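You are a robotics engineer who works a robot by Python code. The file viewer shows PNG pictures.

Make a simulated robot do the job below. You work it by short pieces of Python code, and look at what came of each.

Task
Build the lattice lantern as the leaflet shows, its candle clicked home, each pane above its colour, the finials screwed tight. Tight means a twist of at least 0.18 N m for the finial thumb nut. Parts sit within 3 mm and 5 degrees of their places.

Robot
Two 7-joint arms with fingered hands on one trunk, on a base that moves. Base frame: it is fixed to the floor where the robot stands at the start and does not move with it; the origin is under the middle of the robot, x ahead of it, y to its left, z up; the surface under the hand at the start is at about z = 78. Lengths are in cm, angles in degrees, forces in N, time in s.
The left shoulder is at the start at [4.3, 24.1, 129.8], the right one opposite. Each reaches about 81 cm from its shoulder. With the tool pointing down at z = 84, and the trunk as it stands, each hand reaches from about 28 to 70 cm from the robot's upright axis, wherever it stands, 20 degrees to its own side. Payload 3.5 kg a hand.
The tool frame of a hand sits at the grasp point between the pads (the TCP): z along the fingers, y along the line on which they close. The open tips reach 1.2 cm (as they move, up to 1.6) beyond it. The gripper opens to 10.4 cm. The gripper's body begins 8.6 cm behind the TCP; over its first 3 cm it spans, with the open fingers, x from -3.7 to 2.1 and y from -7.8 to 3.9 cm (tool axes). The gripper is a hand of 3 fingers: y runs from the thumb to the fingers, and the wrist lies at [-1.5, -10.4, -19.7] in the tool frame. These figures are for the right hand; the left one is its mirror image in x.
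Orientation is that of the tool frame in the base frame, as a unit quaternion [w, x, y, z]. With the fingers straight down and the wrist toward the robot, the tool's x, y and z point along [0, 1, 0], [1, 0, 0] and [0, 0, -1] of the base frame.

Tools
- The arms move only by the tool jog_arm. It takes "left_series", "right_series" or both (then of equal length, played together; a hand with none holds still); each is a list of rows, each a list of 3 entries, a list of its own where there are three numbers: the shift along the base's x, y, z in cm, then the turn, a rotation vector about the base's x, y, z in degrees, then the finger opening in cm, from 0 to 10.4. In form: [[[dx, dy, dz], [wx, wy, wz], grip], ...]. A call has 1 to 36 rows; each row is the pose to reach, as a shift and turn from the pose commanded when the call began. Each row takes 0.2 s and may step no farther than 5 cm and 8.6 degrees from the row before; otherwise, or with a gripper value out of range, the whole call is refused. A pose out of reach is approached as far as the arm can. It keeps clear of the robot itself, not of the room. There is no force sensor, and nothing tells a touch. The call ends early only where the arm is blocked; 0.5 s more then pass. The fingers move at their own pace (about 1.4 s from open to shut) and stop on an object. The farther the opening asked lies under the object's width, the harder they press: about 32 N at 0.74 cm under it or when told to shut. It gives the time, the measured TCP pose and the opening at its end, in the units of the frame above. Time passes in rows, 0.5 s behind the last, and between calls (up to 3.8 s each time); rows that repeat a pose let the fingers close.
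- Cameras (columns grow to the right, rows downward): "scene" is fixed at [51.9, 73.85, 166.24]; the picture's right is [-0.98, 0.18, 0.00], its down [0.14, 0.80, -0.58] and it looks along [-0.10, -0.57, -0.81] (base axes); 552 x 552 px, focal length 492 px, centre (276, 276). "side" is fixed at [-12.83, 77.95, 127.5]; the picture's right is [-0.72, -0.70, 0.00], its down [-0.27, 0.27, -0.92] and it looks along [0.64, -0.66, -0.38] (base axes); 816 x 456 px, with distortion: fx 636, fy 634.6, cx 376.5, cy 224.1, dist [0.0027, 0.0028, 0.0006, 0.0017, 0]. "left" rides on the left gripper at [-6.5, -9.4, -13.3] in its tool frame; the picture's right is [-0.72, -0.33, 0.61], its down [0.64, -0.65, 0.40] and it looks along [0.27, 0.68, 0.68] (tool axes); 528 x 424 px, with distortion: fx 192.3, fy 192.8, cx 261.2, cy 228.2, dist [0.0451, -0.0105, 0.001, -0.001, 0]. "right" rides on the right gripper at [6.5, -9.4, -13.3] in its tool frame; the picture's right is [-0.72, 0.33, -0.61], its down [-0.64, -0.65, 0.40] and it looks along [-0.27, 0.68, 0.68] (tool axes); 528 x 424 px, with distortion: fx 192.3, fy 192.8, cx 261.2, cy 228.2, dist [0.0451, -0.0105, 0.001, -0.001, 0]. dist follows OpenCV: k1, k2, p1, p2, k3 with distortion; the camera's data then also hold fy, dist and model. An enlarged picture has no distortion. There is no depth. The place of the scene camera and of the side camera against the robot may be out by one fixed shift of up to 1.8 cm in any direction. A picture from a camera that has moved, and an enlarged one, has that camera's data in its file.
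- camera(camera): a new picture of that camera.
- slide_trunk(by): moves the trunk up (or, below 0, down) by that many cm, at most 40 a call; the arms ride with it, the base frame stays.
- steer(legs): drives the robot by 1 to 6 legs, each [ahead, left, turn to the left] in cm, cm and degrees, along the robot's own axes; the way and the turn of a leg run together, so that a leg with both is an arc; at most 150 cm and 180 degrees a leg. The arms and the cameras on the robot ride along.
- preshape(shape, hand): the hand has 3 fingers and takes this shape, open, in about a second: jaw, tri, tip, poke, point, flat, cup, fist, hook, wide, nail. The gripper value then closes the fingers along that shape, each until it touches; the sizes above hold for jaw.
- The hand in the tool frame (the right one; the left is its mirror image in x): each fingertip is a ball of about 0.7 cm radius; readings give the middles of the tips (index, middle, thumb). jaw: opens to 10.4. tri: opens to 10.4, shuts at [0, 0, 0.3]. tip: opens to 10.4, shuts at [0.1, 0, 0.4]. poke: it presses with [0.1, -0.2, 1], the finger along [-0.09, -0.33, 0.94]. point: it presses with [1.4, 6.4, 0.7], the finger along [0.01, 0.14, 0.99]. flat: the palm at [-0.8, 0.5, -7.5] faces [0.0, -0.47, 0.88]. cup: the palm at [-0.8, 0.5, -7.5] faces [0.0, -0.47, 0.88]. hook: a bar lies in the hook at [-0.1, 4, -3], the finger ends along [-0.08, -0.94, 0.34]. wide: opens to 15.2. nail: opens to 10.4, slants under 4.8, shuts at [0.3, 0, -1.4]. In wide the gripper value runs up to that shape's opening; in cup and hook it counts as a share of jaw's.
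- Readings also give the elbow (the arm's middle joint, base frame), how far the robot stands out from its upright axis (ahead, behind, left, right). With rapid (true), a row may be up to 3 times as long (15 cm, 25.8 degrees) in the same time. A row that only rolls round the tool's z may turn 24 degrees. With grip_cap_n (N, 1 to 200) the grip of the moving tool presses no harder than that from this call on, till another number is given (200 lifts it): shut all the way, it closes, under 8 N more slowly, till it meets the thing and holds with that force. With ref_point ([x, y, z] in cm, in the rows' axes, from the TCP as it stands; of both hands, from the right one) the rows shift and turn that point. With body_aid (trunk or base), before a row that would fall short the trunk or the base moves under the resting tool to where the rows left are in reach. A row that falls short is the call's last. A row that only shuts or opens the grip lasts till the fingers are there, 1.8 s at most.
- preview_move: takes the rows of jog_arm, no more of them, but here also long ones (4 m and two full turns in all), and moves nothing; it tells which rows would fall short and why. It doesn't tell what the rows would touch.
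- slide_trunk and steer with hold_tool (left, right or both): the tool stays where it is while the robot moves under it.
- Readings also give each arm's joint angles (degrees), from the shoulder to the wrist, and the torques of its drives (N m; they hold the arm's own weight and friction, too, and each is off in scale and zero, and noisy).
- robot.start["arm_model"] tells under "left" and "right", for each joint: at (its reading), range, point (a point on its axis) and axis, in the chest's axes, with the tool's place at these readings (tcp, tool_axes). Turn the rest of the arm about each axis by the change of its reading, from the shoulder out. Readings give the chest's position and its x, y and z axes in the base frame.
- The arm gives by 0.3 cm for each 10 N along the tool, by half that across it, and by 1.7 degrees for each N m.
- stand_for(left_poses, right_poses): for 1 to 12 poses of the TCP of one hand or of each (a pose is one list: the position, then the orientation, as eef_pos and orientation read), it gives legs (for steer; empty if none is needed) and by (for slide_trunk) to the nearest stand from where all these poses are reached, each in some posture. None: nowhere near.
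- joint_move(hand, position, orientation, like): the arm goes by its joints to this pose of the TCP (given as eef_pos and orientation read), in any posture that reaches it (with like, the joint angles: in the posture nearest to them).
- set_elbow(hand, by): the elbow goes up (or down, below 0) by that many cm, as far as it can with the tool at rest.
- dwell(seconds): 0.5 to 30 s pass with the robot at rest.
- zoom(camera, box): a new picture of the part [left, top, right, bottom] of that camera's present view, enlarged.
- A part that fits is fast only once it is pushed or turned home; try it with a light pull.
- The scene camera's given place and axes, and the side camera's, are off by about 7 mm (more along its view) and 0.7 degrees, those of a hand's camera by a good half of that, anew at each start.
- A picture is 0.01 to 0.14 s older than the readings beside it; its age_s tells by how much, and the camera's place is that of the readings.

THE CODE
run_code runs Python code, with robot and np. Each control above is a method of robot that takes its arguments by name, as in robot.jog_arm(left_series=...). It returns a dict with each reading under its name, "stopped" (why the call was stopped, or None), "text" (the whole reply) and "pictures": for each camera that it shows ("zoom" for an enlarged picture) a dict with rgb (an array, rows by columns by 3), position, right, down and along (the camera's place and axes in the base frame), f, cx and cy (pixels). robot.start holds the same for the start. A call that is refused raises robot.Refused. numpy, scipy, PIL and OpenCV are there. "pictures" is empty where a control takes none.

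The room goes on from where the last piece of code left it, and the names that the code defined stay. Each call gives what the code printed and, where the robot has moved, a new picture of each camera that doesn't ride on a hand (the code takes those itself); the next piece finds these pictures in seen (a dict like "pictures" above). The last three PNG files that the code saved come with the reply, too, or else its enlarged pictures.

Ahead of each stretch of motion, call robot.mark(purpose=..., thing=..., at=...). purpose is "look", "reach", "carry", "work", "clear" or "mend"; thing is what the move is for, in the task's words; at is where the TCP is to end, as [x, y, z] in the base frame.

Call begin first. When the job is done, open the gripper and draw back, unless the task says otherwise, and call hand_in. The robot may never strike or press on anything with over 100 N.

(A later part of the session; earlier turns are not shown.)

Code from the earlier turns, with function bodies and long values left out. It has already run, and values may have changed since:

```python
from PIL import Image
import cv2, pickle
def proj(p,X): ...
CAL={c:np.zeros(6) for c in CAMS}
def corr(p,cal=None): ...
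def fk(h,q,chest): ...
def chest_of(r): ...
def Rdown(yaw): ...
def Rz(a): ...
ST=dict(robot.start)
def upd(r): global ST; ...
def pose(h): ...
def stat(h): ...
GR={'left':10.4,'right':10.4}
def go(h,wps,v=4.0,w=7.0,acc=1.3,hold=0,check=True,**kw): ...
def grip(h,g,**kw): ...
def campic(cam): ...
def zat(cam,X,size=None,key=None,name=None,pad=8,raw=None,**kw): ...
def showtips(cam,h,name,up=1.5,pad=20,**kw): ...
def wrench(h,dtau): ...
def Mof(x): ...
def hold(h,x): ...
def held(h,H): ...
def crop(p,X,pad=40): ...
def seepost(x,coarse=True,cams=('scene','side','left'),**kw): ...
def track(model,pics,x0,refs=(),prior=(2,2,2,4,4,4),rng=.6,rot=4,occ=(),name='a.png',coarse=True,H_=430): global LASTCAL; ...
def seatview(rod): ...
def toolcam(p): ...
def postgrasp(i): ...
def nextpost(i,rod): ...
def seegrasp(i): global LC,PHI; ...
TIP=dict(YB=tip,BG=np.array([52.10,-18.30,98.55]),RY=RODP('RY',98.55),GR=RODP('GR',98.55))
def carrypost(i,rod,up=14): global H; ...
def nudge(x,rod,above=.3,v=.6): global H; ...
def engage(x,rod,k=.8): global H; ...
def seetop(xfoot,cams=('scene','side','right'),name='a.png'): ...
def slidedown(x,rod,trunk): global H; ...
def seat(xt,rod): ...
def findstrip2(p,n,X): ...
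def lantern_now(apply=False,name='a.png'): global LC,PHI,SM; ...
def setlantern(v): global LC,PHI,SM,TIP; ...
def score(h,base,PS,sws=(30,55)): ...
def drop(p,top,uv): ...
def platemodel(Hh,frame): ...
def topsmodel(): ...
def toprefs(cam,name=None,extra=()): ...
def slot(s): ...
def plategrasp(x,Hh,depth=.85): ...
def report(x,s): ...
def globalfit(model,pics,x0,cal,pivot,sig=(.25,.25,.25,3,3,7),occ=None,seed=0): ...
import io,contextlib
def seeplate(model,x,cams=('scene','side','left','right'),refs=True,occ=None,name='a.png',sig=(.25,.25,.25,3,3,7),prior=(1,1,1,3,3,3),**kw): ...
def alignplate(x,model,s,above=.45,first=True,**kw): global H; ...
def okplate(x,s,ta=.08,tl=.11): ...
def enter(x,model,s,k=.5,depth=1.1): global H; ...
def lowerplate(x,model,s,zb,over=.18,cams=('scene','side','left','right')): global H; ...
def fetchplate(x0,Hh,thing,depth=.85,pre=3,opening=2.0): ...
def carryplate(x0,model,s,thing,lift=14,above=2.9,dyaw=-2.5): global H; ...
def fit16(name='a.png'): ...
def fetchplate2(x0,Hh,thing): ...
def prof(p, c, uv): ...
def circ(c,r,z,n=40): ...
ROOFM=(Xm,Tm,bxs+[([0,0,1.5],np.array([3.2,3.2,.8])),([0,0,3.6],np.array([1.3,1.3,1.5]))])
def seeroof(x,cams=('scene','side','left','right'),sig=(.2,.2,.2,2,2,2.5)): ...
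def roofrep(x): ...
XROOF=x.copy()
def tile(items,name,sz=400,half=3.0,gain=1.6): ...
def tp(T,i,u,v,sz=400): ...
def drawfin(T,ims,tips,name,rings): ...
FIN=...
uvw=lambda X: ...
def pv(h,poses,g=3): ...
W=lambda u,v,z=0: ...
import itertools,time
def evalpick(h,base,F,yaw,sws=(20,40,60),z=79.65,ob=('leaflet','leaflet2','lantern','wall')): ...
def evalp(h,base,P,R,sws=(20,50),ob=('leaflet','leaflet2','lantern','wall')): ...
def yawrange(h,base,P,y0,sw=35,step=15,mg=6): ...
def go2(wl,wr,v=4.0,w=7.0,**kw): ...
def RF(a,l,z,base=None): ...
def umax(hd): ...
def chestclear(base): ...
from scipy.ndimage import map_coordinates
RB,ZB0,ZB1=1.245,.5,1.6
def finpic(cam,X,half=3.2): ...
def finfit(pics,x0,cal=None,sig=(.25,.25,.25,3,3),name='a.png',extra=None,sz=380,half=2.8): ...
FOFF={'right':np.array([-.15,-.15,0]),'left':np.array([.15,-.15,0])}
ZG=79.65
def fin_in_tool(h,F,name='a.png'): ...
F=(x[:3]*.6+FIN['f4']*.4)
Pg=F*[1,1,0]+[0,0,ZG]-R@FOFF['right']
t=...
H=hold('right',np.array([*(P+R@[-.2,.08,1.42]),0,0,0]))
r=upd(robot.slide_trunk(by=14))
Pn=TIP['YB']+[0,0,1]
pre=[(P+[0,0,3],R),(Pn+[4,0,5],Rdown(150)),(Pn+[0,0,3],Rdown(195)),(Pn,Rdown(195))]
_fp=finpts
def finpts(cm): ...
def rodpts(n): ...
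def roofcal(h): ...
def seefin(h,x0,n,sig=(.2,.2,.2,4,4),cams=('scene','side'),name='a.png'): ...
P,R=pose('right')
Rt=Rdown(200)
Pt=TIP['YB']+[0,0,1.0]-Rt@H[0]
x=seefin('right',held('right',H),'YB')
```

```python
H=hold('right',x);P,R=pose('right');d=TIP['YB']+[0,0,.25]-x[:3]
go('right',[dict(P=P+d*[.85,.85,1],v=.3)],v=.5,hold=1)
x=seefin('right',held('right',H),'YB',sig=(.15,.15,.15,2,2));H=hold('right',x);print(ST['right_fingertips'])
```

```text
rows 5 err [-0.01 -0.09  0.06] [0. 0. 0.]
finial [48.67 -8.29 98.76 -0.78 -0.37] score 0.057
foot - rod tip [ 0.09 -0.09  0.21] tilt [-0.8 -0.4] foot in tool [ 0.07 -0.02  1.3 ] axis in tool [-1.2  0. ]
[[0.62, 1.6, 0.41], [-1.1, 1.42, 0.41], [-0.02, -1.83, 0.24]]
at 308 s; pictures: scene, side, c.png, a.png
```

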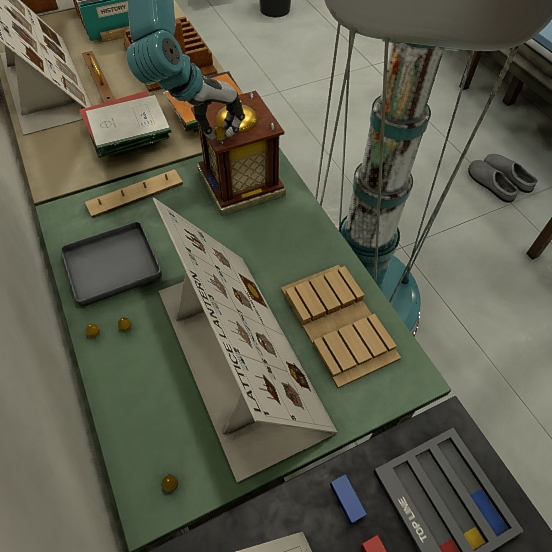

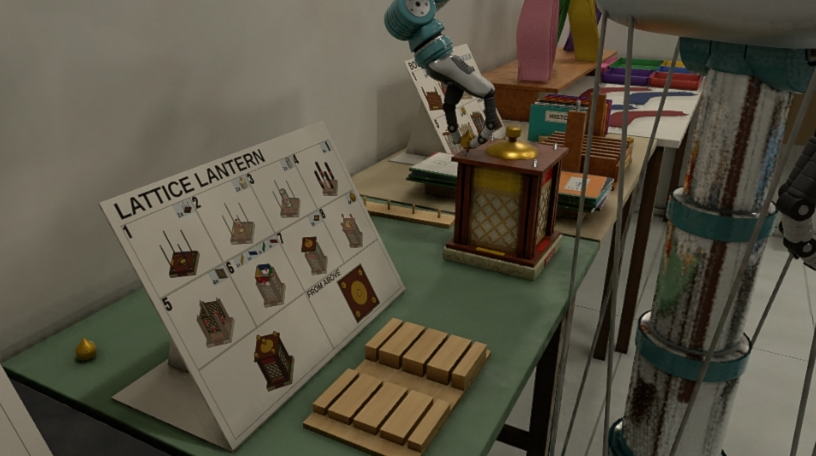

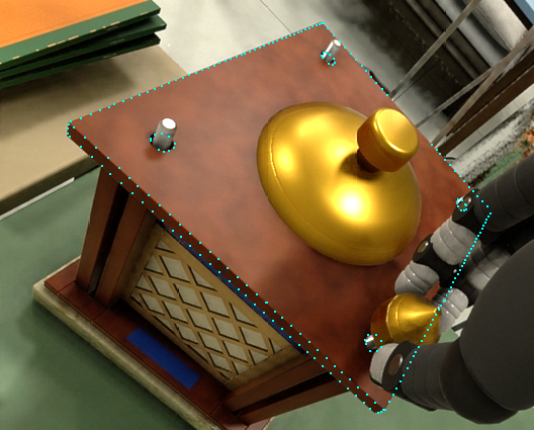

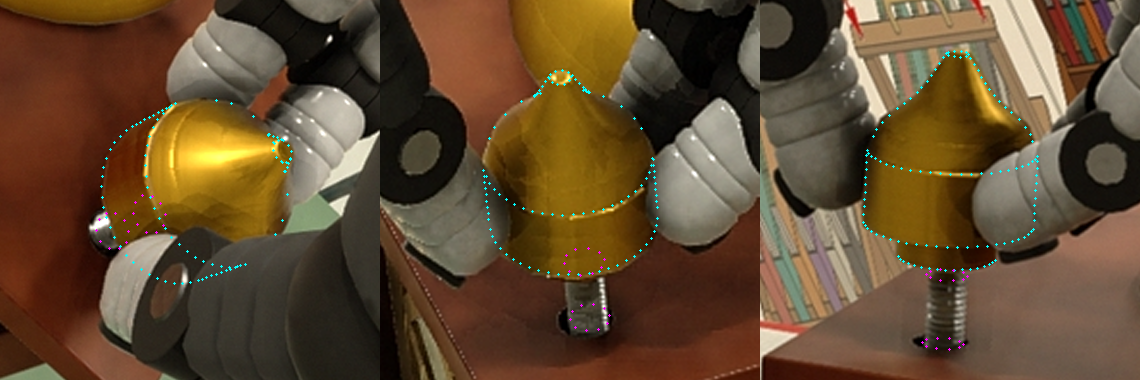

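```python
P,R=pose('right');d=(TIP['YB']-x[:3])*[.7,.7,0];tau0=np.array(ST['right_joint torques'])
go('right',[dict(P=P+d+[0,0,-.08],r=.04,v=.15),dict(P=P+d+[0,0,-.65],v=.25)],v=.4,hold=1);print('F',wrench('right',np.array(ST['right_joint torques'])-tau0))
xh=held('right',H);x=seefin('right',xh+[0,0,.15,0,0,0],'YB',sig=(.15,.15,.25,3,3));print('slip',x-xh);print(ST['right_fingertips'])
```

```text
rows 5 err [-0.08  0.25  0.05] [0. 0. 0.]
F [-0.39 -0.65 -0.61]
finial [48.63 -8.23 98.21 -4.8  -1.86] score 0.056
foot - rod tip [ 0.05 -0.03 -0.34] tilt [-4.8 -1.9] foot in tool [ 0.34 -0.03  1.25] axis in tool [-5.5  0.1]
slip [ 0.1  -0.25  0.05 -4.02 -1.49 -0.  ]
[[0.72, 1.71, 0.37], [-1.1, 1.42, 0.41], [0.11, -1.8, 0.37]]
at 309 s; pictures: scene, side, c.png, a.png
```

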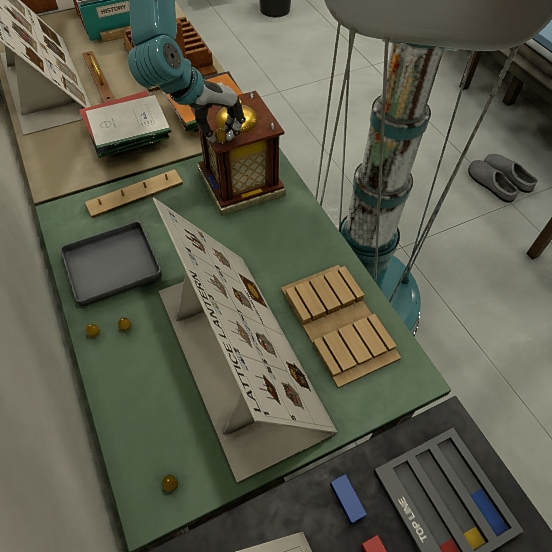

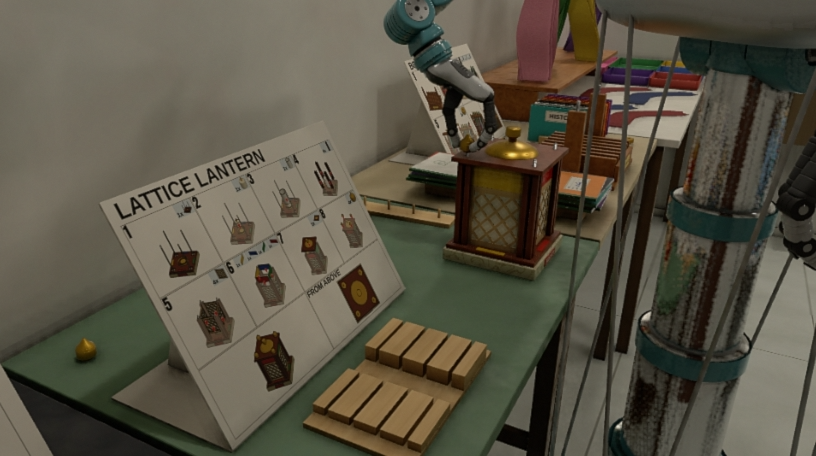

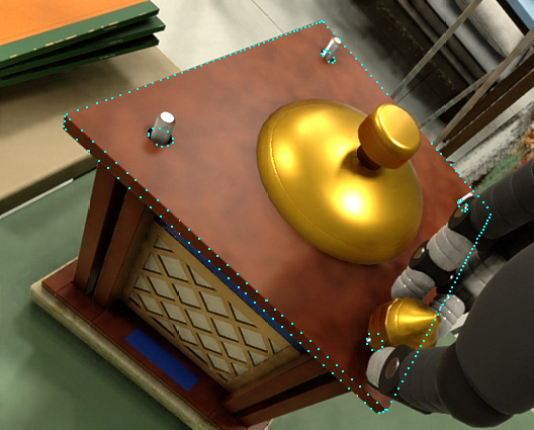

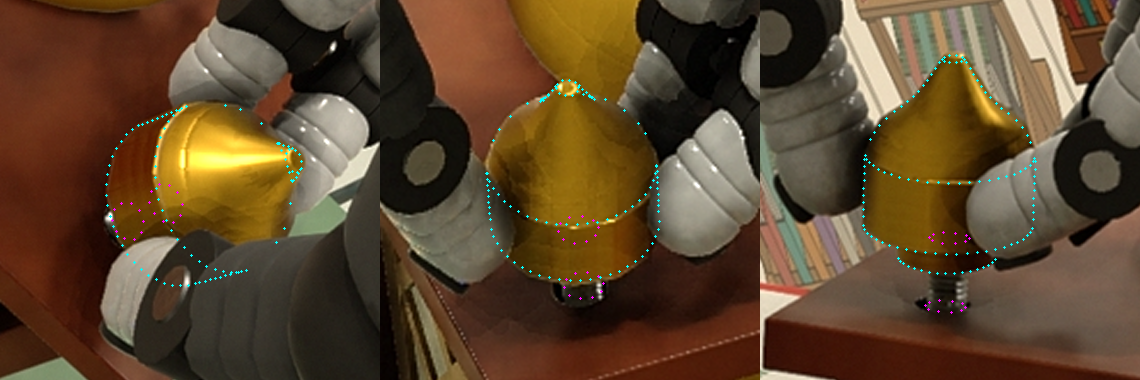

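```python
H=hold('right',x);P,R=pose('right');band=x[:3]+Mof(x)@[0,0,1.05];d=(TIP['YB']-band)*[.8,.8,0];print(d)
go('right',[dict(P=P+d+[0,0,-.45],v=.2)],v=.4,hold=1);print('F',wrench('right',np.array(ST['right_joint torques'])-tau0))
xh=held('right',H);x=seefin('right',xh*[1,1,1,.5,.5,0]+[0,0,.15,0,0,0],'YB',sig=(.15,.15,.25,3,3));print('slip',x-xh);print(ST['right_fingertips'])
```

```text
[-0.01 -0.04 -0.  ]
rows 4 err [ 0.18 -0.1  -0.06] [0. 0. 0.]
F [-0.14 -0.57  3.9 ]
finial [48.63 -8.29 97.86 -1.04 -0.63] score 0.055
foot - rod tip [ 0.05 -0.09 -0.69] tilt [-1.  -0.6] foot in tool [0.21 0.11 1.09] axis in tool [-1.5  0.2]
slip [-0.17  0.08  0.16  3.75  1.23 -0.  ]
[[0.72, 1.71, 0.37], [-1.1, 1.28, 0.29], [0.11, -1.8, 0.37]]
at 310 s; pictures: scene, side, c.png, a.png
```

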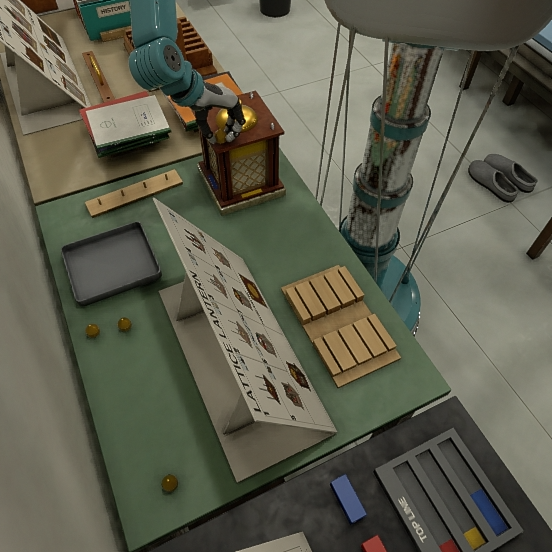

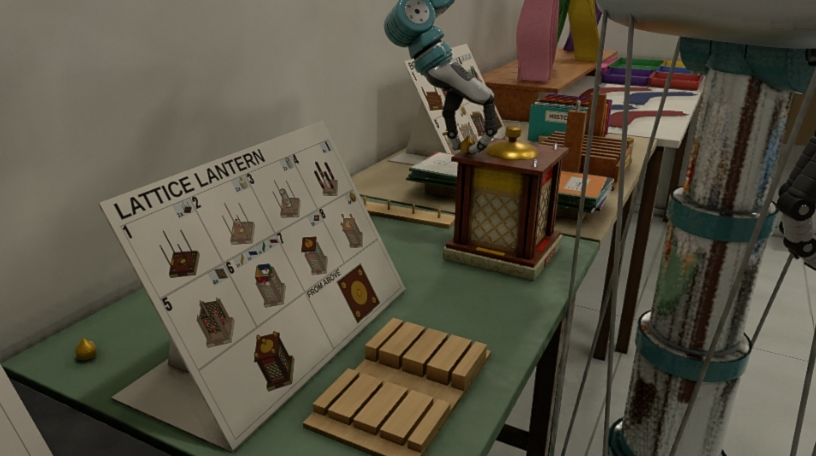

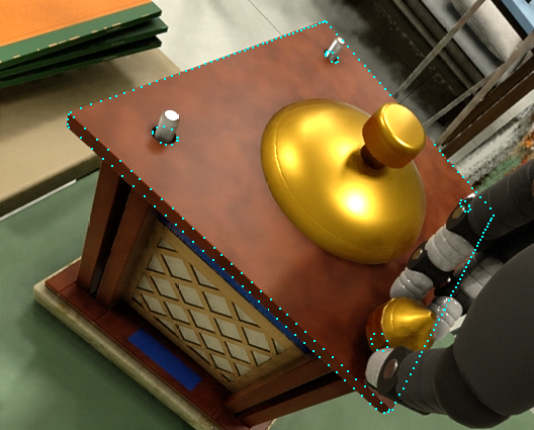

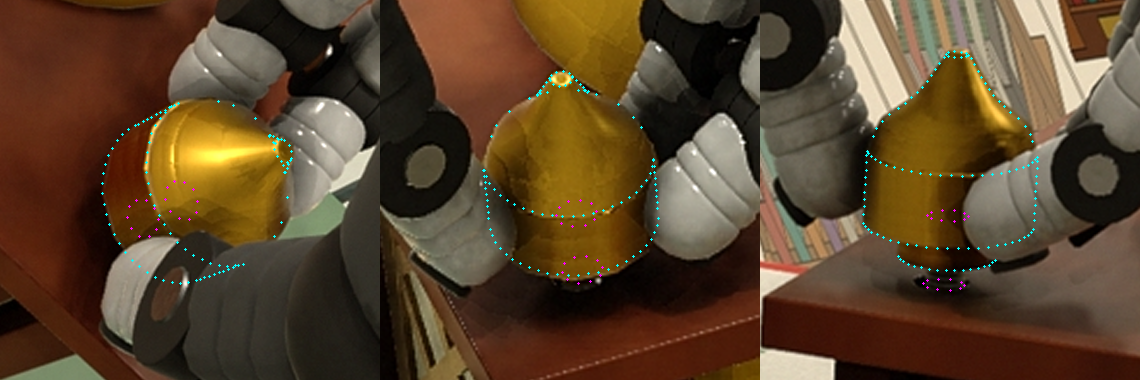

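```python
AX={'right':np.array([-.1,.02,0]),'left':np.array([.1,-.1,0])}
def rollrows(h,ang,g,dz=0,step=15,shift=(0,0),ax=None,ease=True):
    P,R=pose(h);a=R@(AX[h] if ax is None else ax);n=int(np.ceil(abs(ang)/step))+(1 if ease else 0);w=np.ones(n)
    if ease and n>2: w[0]=w[-1]=.5
    s=np.cumsum(w)/w.sum();rows=[]
    for t in s:
        d=a-Rz(ang*t)@a+[shift[0]*t,shift[1]*t,dz*t];rows.append([d.round(3).tolist(),[0,0,round(float(ang*t),2)],g])
    return rows
def tz(h,dtau=None):
    """wrench at the TCP that explains a change of the drives' torques (force on the tool, moment on the tool)"""
    p,R,pts,axs=fk(h,ST[h+'_joint angles'],chest_of(ST));J=np.c_[np.cross(axs,(p-pts)/100),axs]
    w=np.array([1/.3,1/.3,1/.12,1/.12,1/.05,1/.04,1/.02]);A=np.vstack([J*w[:,None],np.diag([1/6,1/6,1/6,1/.08,1/.08,1/.5])])
    return -np.linalg.lstsq(A,np.concatenate([np.array(dtau)*w,np.zeros(6)]),rcond=None)[0]
rows=rollrows('right',-180,0,dz=-.06);print(robot.preview_move(right_series=rows)['text'])
robot.mark(purpose='work',thing='finial',at=(TIP['YB']+[0,0,.3]).tolist())
P0,R0=pose('right');r=upd(robot.jog_arm(right_series=rows));print(r.get('stopped'));stat('right');print(pose('right')[0]-P0)
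x=seefin('right',x*[1,1,1,0,0,0]-[0,0,.08,0,0,0],'YB',sig=(.15,.15,.15,2,2));lantern_now(name='b.png')
```

```text
every row is in reach
right fingertips at the last pose, as now bent (base frame): [[49.8, -6.6, 98.5], [50.1, -8.4, 98.6], [46.7, -8.4, 98.6]]
None
right t 313.7 P [48.5  -8.31 98.78] yaw 19.95 ztilt [ 0.05 -0.73] w 1.9 elbow [48.54, -33.81, 135.29] 
   q [-30.9, 47.3, -35.0, 112.3, 155.4, 70.1, -66.8] tau [1.11, 3.07, 1.43, 3.82, -0.45, -0.79, 0.2] 
   tips [[0.65, 1.75, 0.37], [-1.13, 1.44, 0.56], [-0.02, -1.62, 0.28]] chest [9.28, -10.27, 155.03] base [9.18, -10.86, 68.2]
[-0.16 -0.24 -0.17]
finial [48.62 -8.28 97.81 -0.44  0.14] score 0.064
foot - rod tip [ 0.04 -0.08 -0.74] tilt [-0.4  0.1] foot in tool [0.   0.13 0.97] axis in tool [-0.3  0.1]
lantern [ 44.38 -15.28  13.88] moved [-0.    0.   -0.01] ['Y', 'B'] 0.02
at 314 s; pictures: scene, side, c.png, a.png, b.png
```

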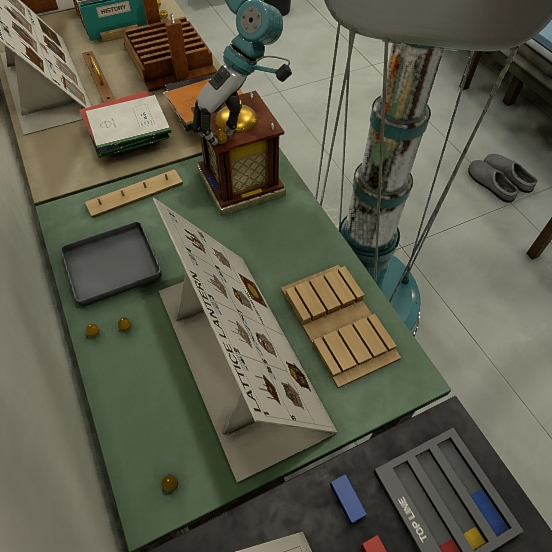

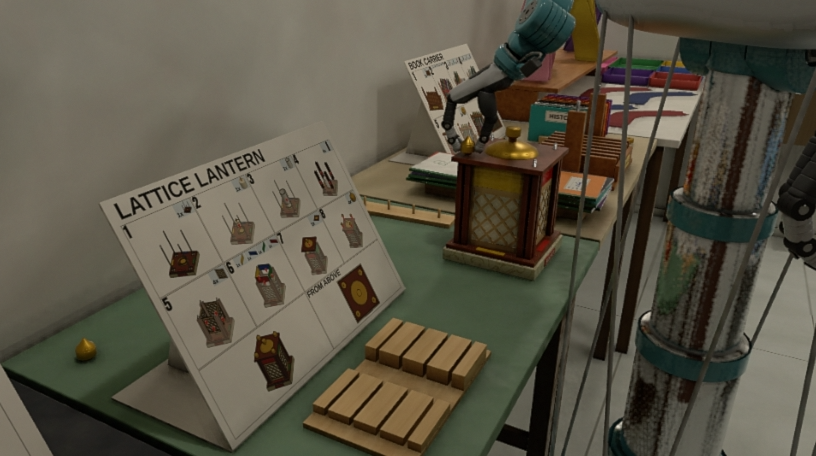

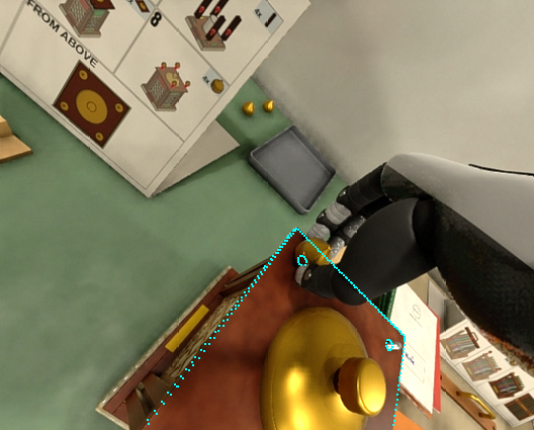

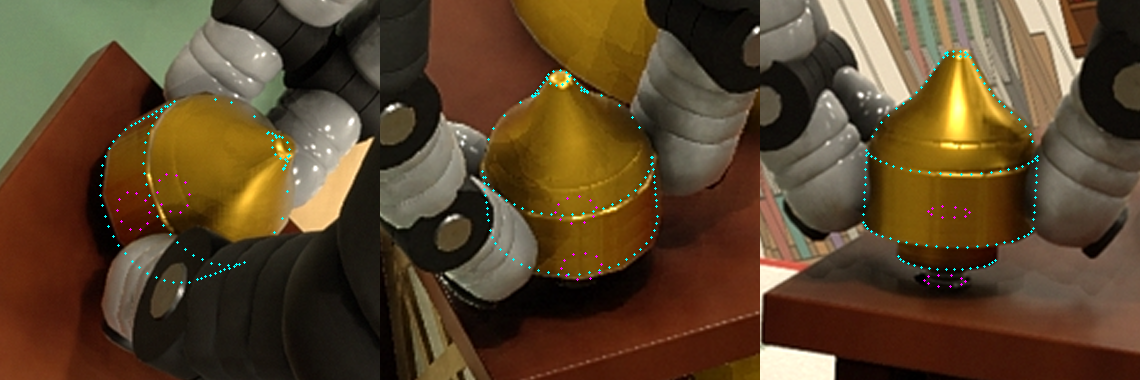

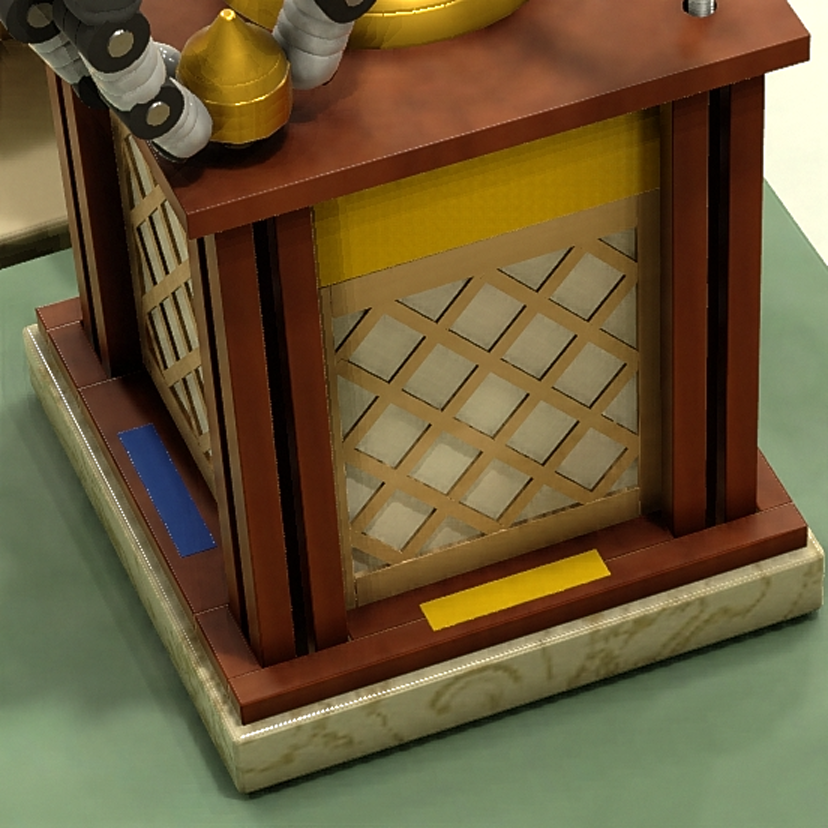

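```python
print(ST["right joints allow a turn about the tool's z of"])
rows=rollrows('right',-60,0,dz=-.0);t=robot.preview_move(right_series=rows)['text'];print(t)
if t.startswith('every'):
    r=upd(robot.jog_arm(right_series=rows));print(r.get('stopped'));stat('right')
    print(ST["right joints allow a turn about the tool's z of"])
    for a in(240,270,300):
        print(a,robot.preview_move(right_series=rollrows('right',a,3.8,step=20))['text'][:200])
    x=seefin('right',x*[1,1,1,0,0,0],'YB',sig=(.15,.15,.15,2,2))
```

```text
[120.0, -340.0]
every row is in reach
right fingertips at the last pose, as now bent (base frame): [[50.3, -8.5, 98.5], [48.9, -9.6, 98.5], [47.3, -6.8, 98.6]]
None
right t 315.2 P [48.5  -8.29 99.07] yaw -40.10 ztilt [-0.51  0.01] w 1.72 elbow [33.55, -28.54, 126.93] 
   q [-25.1, 10.9, -6.8, 105.4, 154.9, 97.1, -61.1] tau [3.3, 1.12, 0.8, 4.31, -0.59, -0.48, 0.13] 
   tips [[0.65, 1.75, 0.37], [-1.13, 1.44, 0.56], [0.1, -1.74, 0.27]] chest [9.26, -10.29, 155.03] base [9.18, -10.86, 68.2]
[60.0, -360.0]
240 every row is in reach
right fingertips at the last pose, as now bent (base frame): [[47.2, -9.2, 98.5], [46.9, -7.5, 98.5], [50.2, -7.6, 98.6]]
270 every row is in reach
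right fingertips at the last pose, as now bent (base frame): [[48.0, -9.7, 98.5], [46.9, -8.4, 98.5], [49.8, -6.8, 98.6]]
300 every row is in reach
right fingertips at the last pose, as now bent (base frame): [[48.9, -9.7, 98.5], [47.3, -9.1, 98.5], [49.0, -6.3, 98.6]]
finial [48.63 -8.26 97.78  0.74 -0.57] score 0.050
foot - rod tip [ 0.05 -0.06 -0.77] tilt [ 0.7 -0.6] foot in tool [0.11 0.09 1.29] axis in tool [-1.2 -0.4]
at 315 s; pictures: scene, side, c.png, a.png
```

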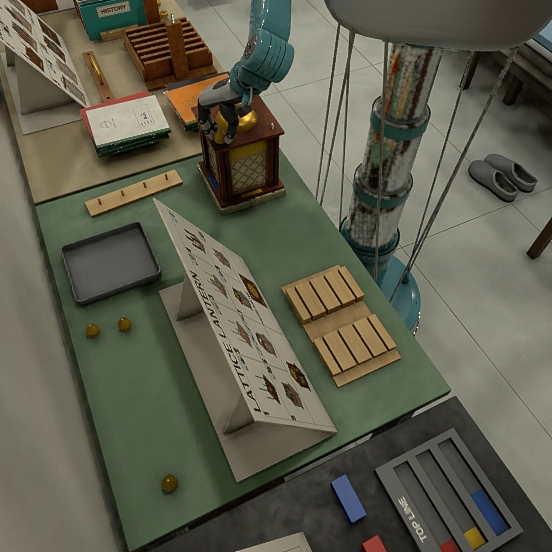

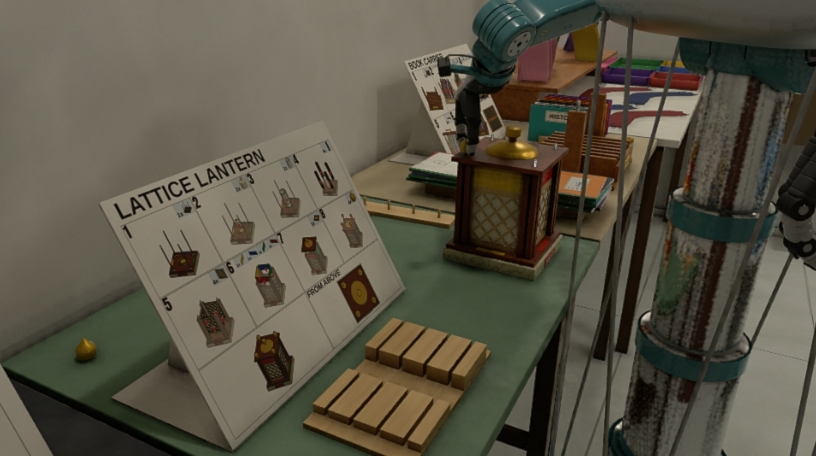

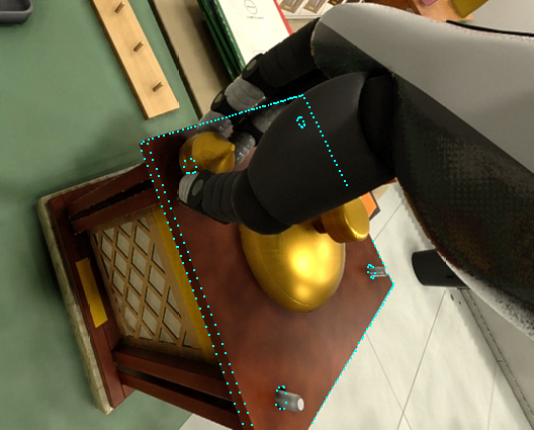

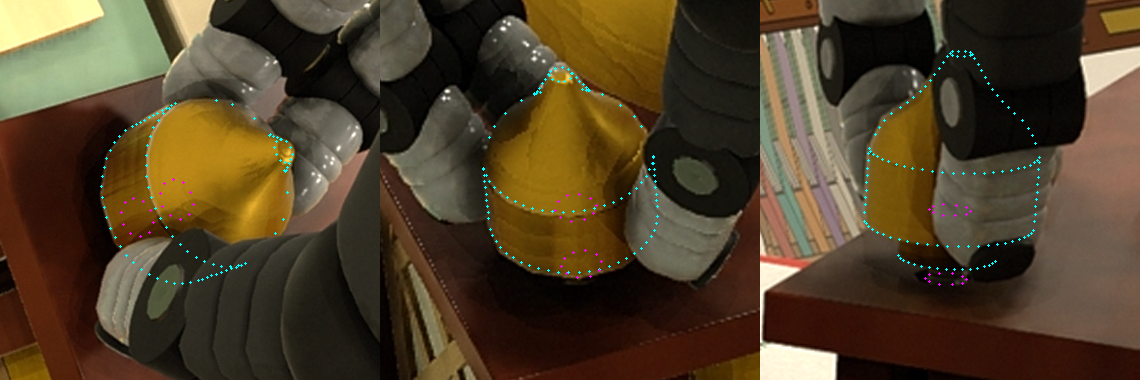

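```python
def windback(h,ang,op=3.8,step=20,dz=0,shift=(0,0)):
    rows=[[[0,0,0],[0,0,0],op]]+rollrows(h,ang,op,step=step,dz=dz,shift=shift);t=robot.preview_move(**{h+'_series':rows})['text']
    if not t.startswith('every'): print(t);raise RuntimeError('reach')
    t0=ST['time'];r=upd(robot.jog_arm(**{h+'_series':rows}));GR[h]=op;print('back',r.get('stopped'),'%.1f s'%(ST['time']-t0));return r
def toolfin(h,t0=(-.1,0,1.25),name='b.png'):
    """the finial's foot in the tool frame, by the hand's camera alone, at a given depth"""
    P,R=pose(h);F=P+R@t0;p=finpic(h,F);q=toolcam(p);Mx=np.diag([1,-1,-1.])
    for k in('position','right','down','along'): q[k]=Mx@q[k]
    with contextlib.redirect_stdout(io.StringIO()): x=finfit([q],[*(Mx@t0),0,0],sig=(.25,.25,.01,.05,.05),name=name)
    t=Mx@x[:3];print('foot in tool by hand camera',t.round(2));return t
print('gripped:');toolfin('right',name=None)
windback('right',290);stat('right')
x=seefin('right',x*[1,1,1,0,0,0],'YB',sig=(.1,.1,.1,1,1));toolfin('right')
```

```text
gripped:
foot in tool by hand camera [-0.05  0.31  1.24]
back None 5.0 s
right t 320.2 P [48.71 -8.08 99.01] yaw -109.58 ztilt [0.02 0.11] w 3.58 elbow [56.32, -18.54, 136.54] 
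   q [20.2, 53.8, -69.0, 89.7, 70.0, -84.2, -148.0] tau [8.01, 4.66, 2.4, 1.42, 0.21, -0.66, 0.1] 
   tips [[0.7, 2.6, 0.37], [-1.08, 2.56, 0.32], [0.0, -2.72, 0.29]] chest [9.23, -10.22, 155.08] base [9.18, -10.86, 68.2]
finial [48.61 -8.25 97.79  0.25 -0.29] score 0.074
foot - rod tip [ 0.03 -0.05 -0.76] tilt [ 0.2 -0.3] foot in tool [-0.04  0.2   1.22] axis in tool [-0.2  0.2]
foot in tool by hand camera [-0.25  0.36  1.25]
at 320 s; pictures: scene, side, c.png, a.png, b.png
```

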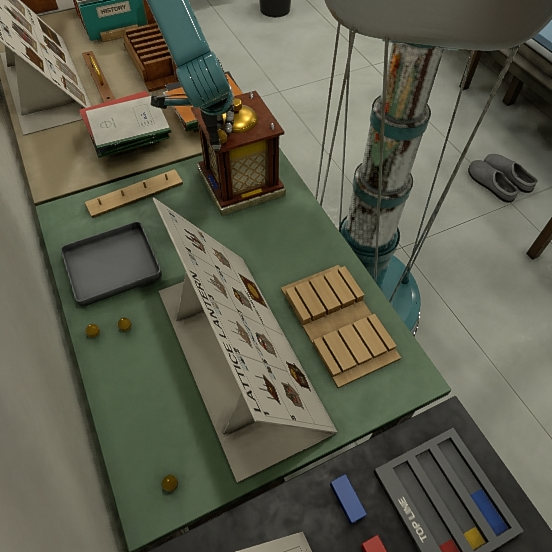

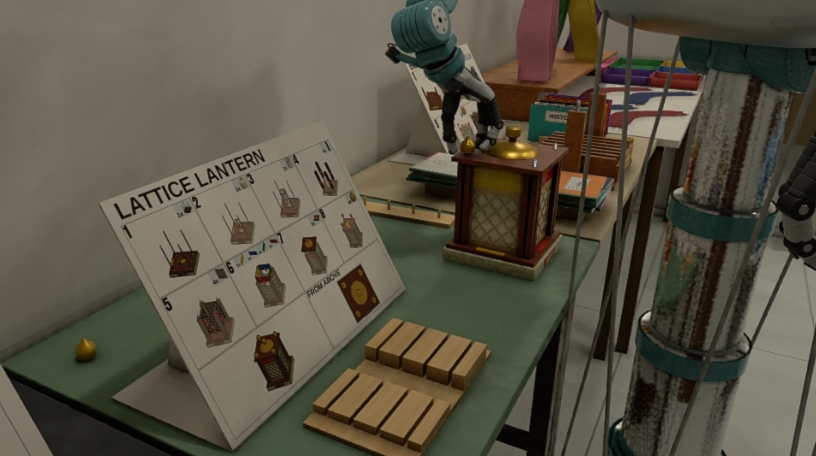

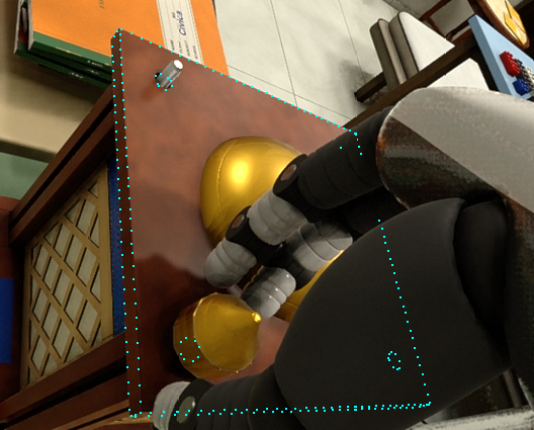

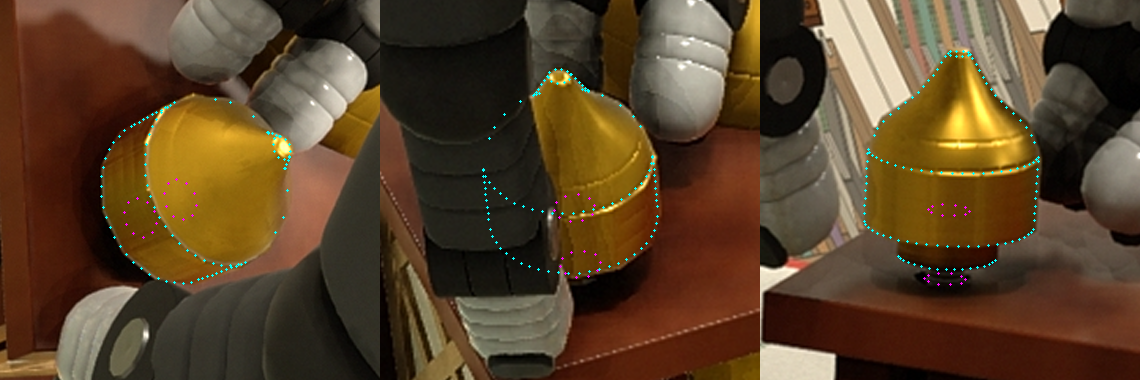

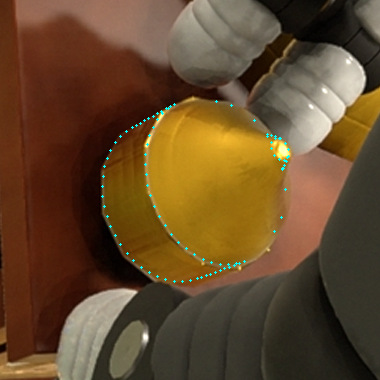

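```python
def stroke(h,ang,dz=-.09,cap=8,step=18,shift=(0,0),close=True):
    rows=([[[0,0,0],[0,0,0],0]] if close else [])+rollrows(h,ang,0,step=step,dz=dz,shift=shift);t=robot.preview_move(**{h+'_series':rows})['text']
    if not t.startswith('every'): print(t);raise RuntimeError('reach')
    t0=ST['time'];r=upd(robot.jog_arm(**{h+'_series':rows},grip_cap_n=cap));GR[h]=0;print('stroke',r.get('stopped'),'%.1f s'%(ST['time']-t0));return r
stroke('right',-290);stat('right')
x=seefin('right',x*[1,1,1,0,0,0]-[0,0,.1,0,0,0],'YB',sig=(.12,.12,.12,1,1));toolfin('right',name=None);lantern_now(name='b.png')
```

```text
stroke None 5.1 s
right t 325.3 P [48.51 -8.05 98.73] yaw -40.20 ztilt [-0.51  0.01] w 1.69 elbow [31.26, -27.82, 126.56] 
   q [-25.2, 6.0, -2.5, 105.0, 150.9, 94.6, -65.7] tau [1.69, 0.31, 0.05, 3.7, -0.11, 0.09, -0.11] 
   tips [[0.71, 1.55, 0.44], [-1.16, 1.46, 0.4], [0.1, -1.73, 0.35]] chest [9.37, -10.2, 155.02] base [9.18, -10.86, 68.2]
finial [48.59 -8.25 97.7   0.08  0.08] score 0.052
foot - rod tip [ 0.01 -0.05 -0.85] tilt [0.1 0.1] foot in tool [-0.1   0.2   1.03] axis in tool [-0.3 -0.3]
foot in tool by hand camera [-0.23  0.37  1.24]
lantern [ 44.38 -15.28  13.86] moved [-0.    0.01 -0.03] ['Y', 'B'] 0.02
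at 325 s; pictures: scene, side, c.png, a.png, b.png
```

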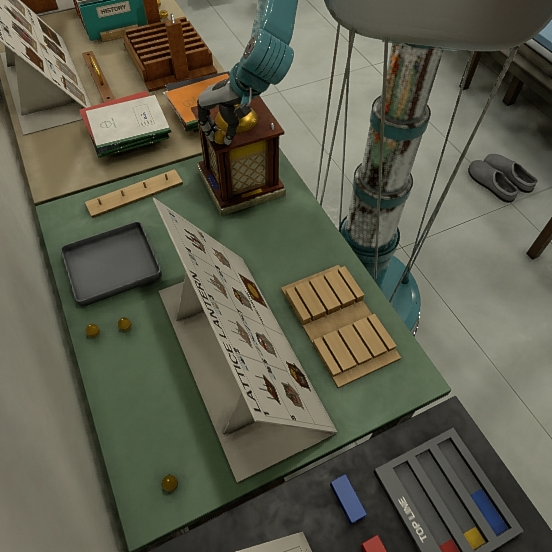

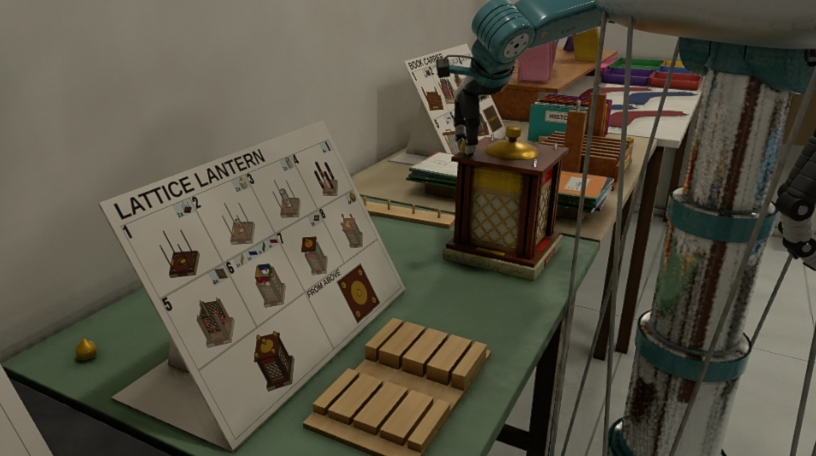

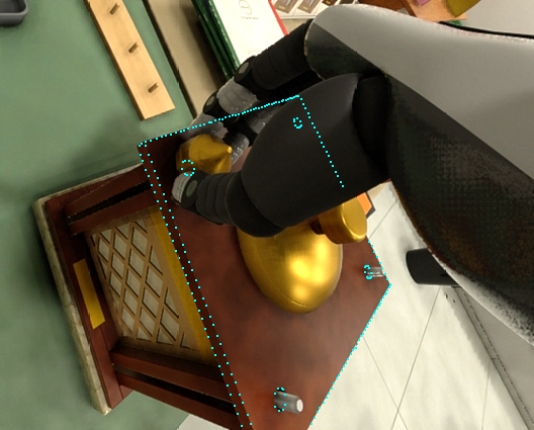

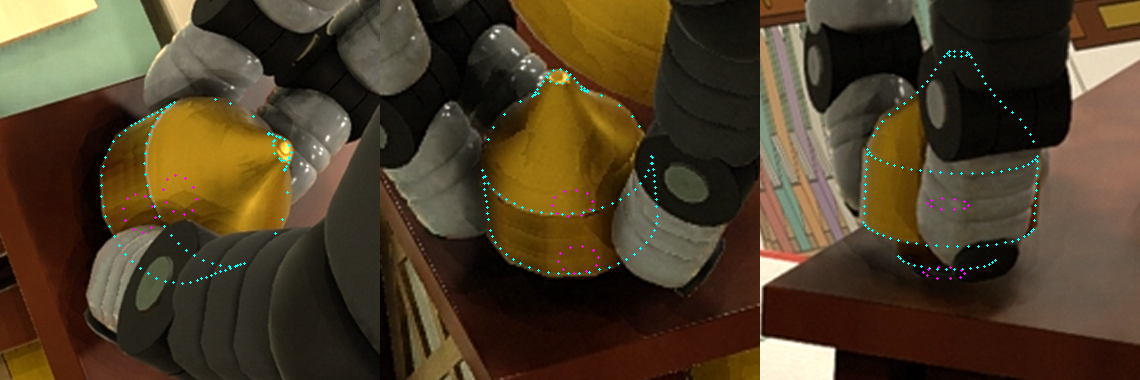

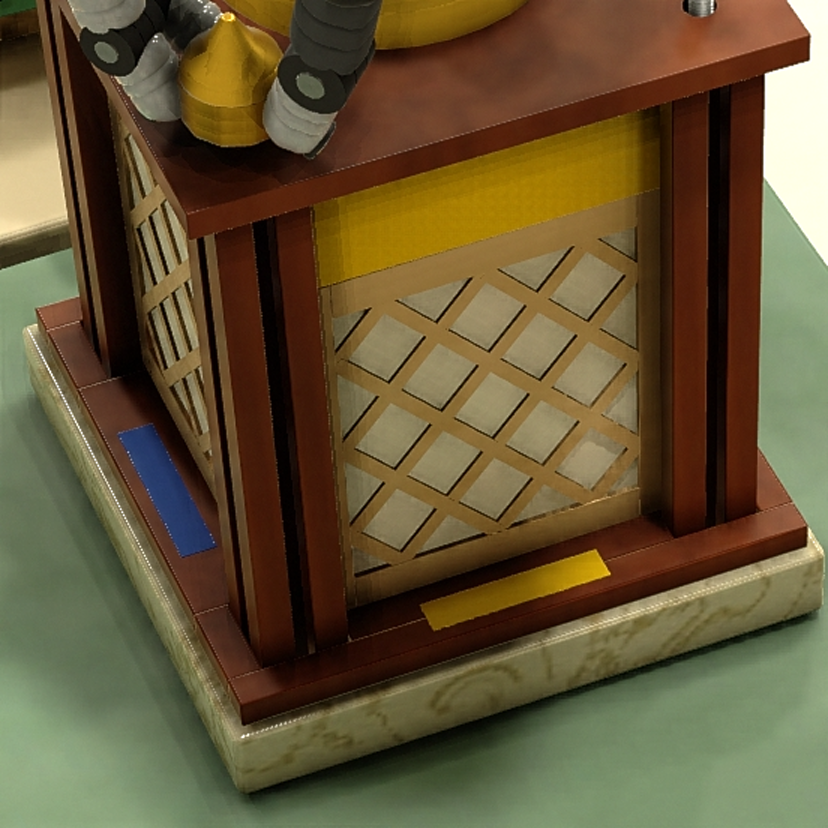

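```python
def phase(h,name=None,t0=(-.15,.3,1.25)):
    """turn of the twelve-sided band (mod 30 degrees) in the base frame, by the hand's camera"""
    P,R=pose(h);t0=np.array(t0)*[1 if h=='right' else -1,1,1];p=finpic(h,P+R@t0);q=toolcam(p);Mx=np.diag([1,-1,-1.])
    for k in('position','right','down','along'): q[k]=Mx@q[k]
    with contextlib.redirect_stdout(io.StringIO()): x=finfit([q],[*(Mx@t0),0,0],sig=(.25,.25,.01,.05,.05),name=None)
    c=corr(q);cm=c['position']-x[:3];az=np.arctan2(cm[1],cm[0]);f=cv2.GaussianBlur(np.log(np.asarray(p['rgb']).astype(np.float32)+12),(0,0),.9)
    a=az+np.radians(np.arange(-85,86,1.));rr=np.arange(1.05,1.45,.005);out=[];S=0
    for z in(ZB0,ZB1):
        X=x[:3]+np.stack([rr[None]*np.cos(a)[:,None],rr[None]*np.sin(a)[:,None],np.full((len(a),len(rr)),z)],-1)
        uv=proj(c,X.reshape(-1,3));I=np.stack([map_coordinates(f[...,k],[uv[:,1],uv[:,0]],order=1) for k in range(3)],-1).reshape(len(a),len(rr),3)
        G=np.minimum(np.linalg.norm(np.gradient(I,axis=1),axis=2),.05);out.append(G);best=np.zeros(30)
        for ph in range(30):
            d=np.radians((np.degrees(a)-ph)%30-15);r0=1.27*np.cos(np.radians(15))/np.cos(d)
            o=np.array(list(itertools.product(np.arange(-.09,.091,.01),np.arange(-.06,.061,.015),np.arange(-.06,.061,.02))))
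            rq=r0[None]+o[:,:1]+o[:,1:2]*np.sin(a-az)[None]+o[:,2:3]*(1-np.cos(a-az))[None]
            best[ph]=G[np.arange(len(a))[None],np.clip(np.round((rq-1.05)/.005).astype(int),0,len(rr)-1)].mean(1).max()
        S=S+best
    zc=(S*np.exp(2j*np.pi*np.arange(30)/30)).sum();ph=np.angle(zc)*30/2/np.pi
    xa=(R@Mx)[:,0];w=(ph+np.degrees(np.arctan2(xa[1],xa[0])))%30
    if name: Image.fromarray(cv2.resize((np.hstack(out).T[::1]*255/.05).astype('uint8'),None,fx=4,fy=2)).save(name)
    print('facet phase: in hand %.1f, in room %.1f (contrast %.2f), foot in tool'%(ph%30,w,abs(zc)/S.sum()*2),(Mx@x[:3]).round(2));return w,Mx@x[:3]
def finz(n,z0,xy=None,name='a.png'):
    F=np.array([*(TIP[n][:2]+[.03,-.05] if xy is None else xy),z0])
    return finfit([finpic('scene',F),finpic('side',F)],[*F,0,0],sig=(.03,.03,.12,.1,.1),name=name,extra=rodpts(n))
phase('right');windback('right',290);phase('right');stroke('right',-290,dz=-.02);phase('right',name='b.png');finz('YB',97.6,name=None);lantern_now(name='c.png')
windback('right',290);phase('right');x=finz('YB',97.6);stat('right')
```

```text
facet phase: in hand 14.5, in room 4.3 (contrast 0.02), foot in tool [-0.24  0.38  1.24]
back None 4.6 s
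facet phase: in hand 28.1, in room 8.3 (contrast 0.02), foot in tool [-0.2   0.29  1.25]
stroke None 5.1 s
facet phase: in hand 5.6, in room 25.3 (contrast 0.01), foot in tool [-0.27  0.29  1.24]
finial [48.58 -8.24 97.63 -0.02  0.04] score 0.050
lantern [ 44.38 -15.28  13.85] moved [-0.    0.01 -0.04] ['Y', 'B'] 0.02
back None 4.7 s
facet phase: in hand 18.3, in room 28.9 (contrast 0.03), foot in tool [-0.14  0.36  1.25]
finial [48.57 -8.24 97.65 -0.04  0.06] score 0.069
right t 339.7 P [48.64 -7.99 98.81] yaw -109.45 ztilt [0.13 0.09] w 3.89 elbow [56.08, -18.42, 136.78] 
   q [20.2, 53.6, -69.1, 89.5, 69.9, -84.3, -148.2] tau [7.6, 4.66, 2.41, 2.02, 0.24, -0.59, 0.02] 
   tips [[0.64, 2.58, 0.43], [-1.09, 2.5, 0.42], [0.02, -2.71, 0.29]] chest [9.23, -10.25, 155.05] base [9.18, -10.86, 68.2]
at 340 s; pictures: scene, side, b.png, c.png, a.png
```

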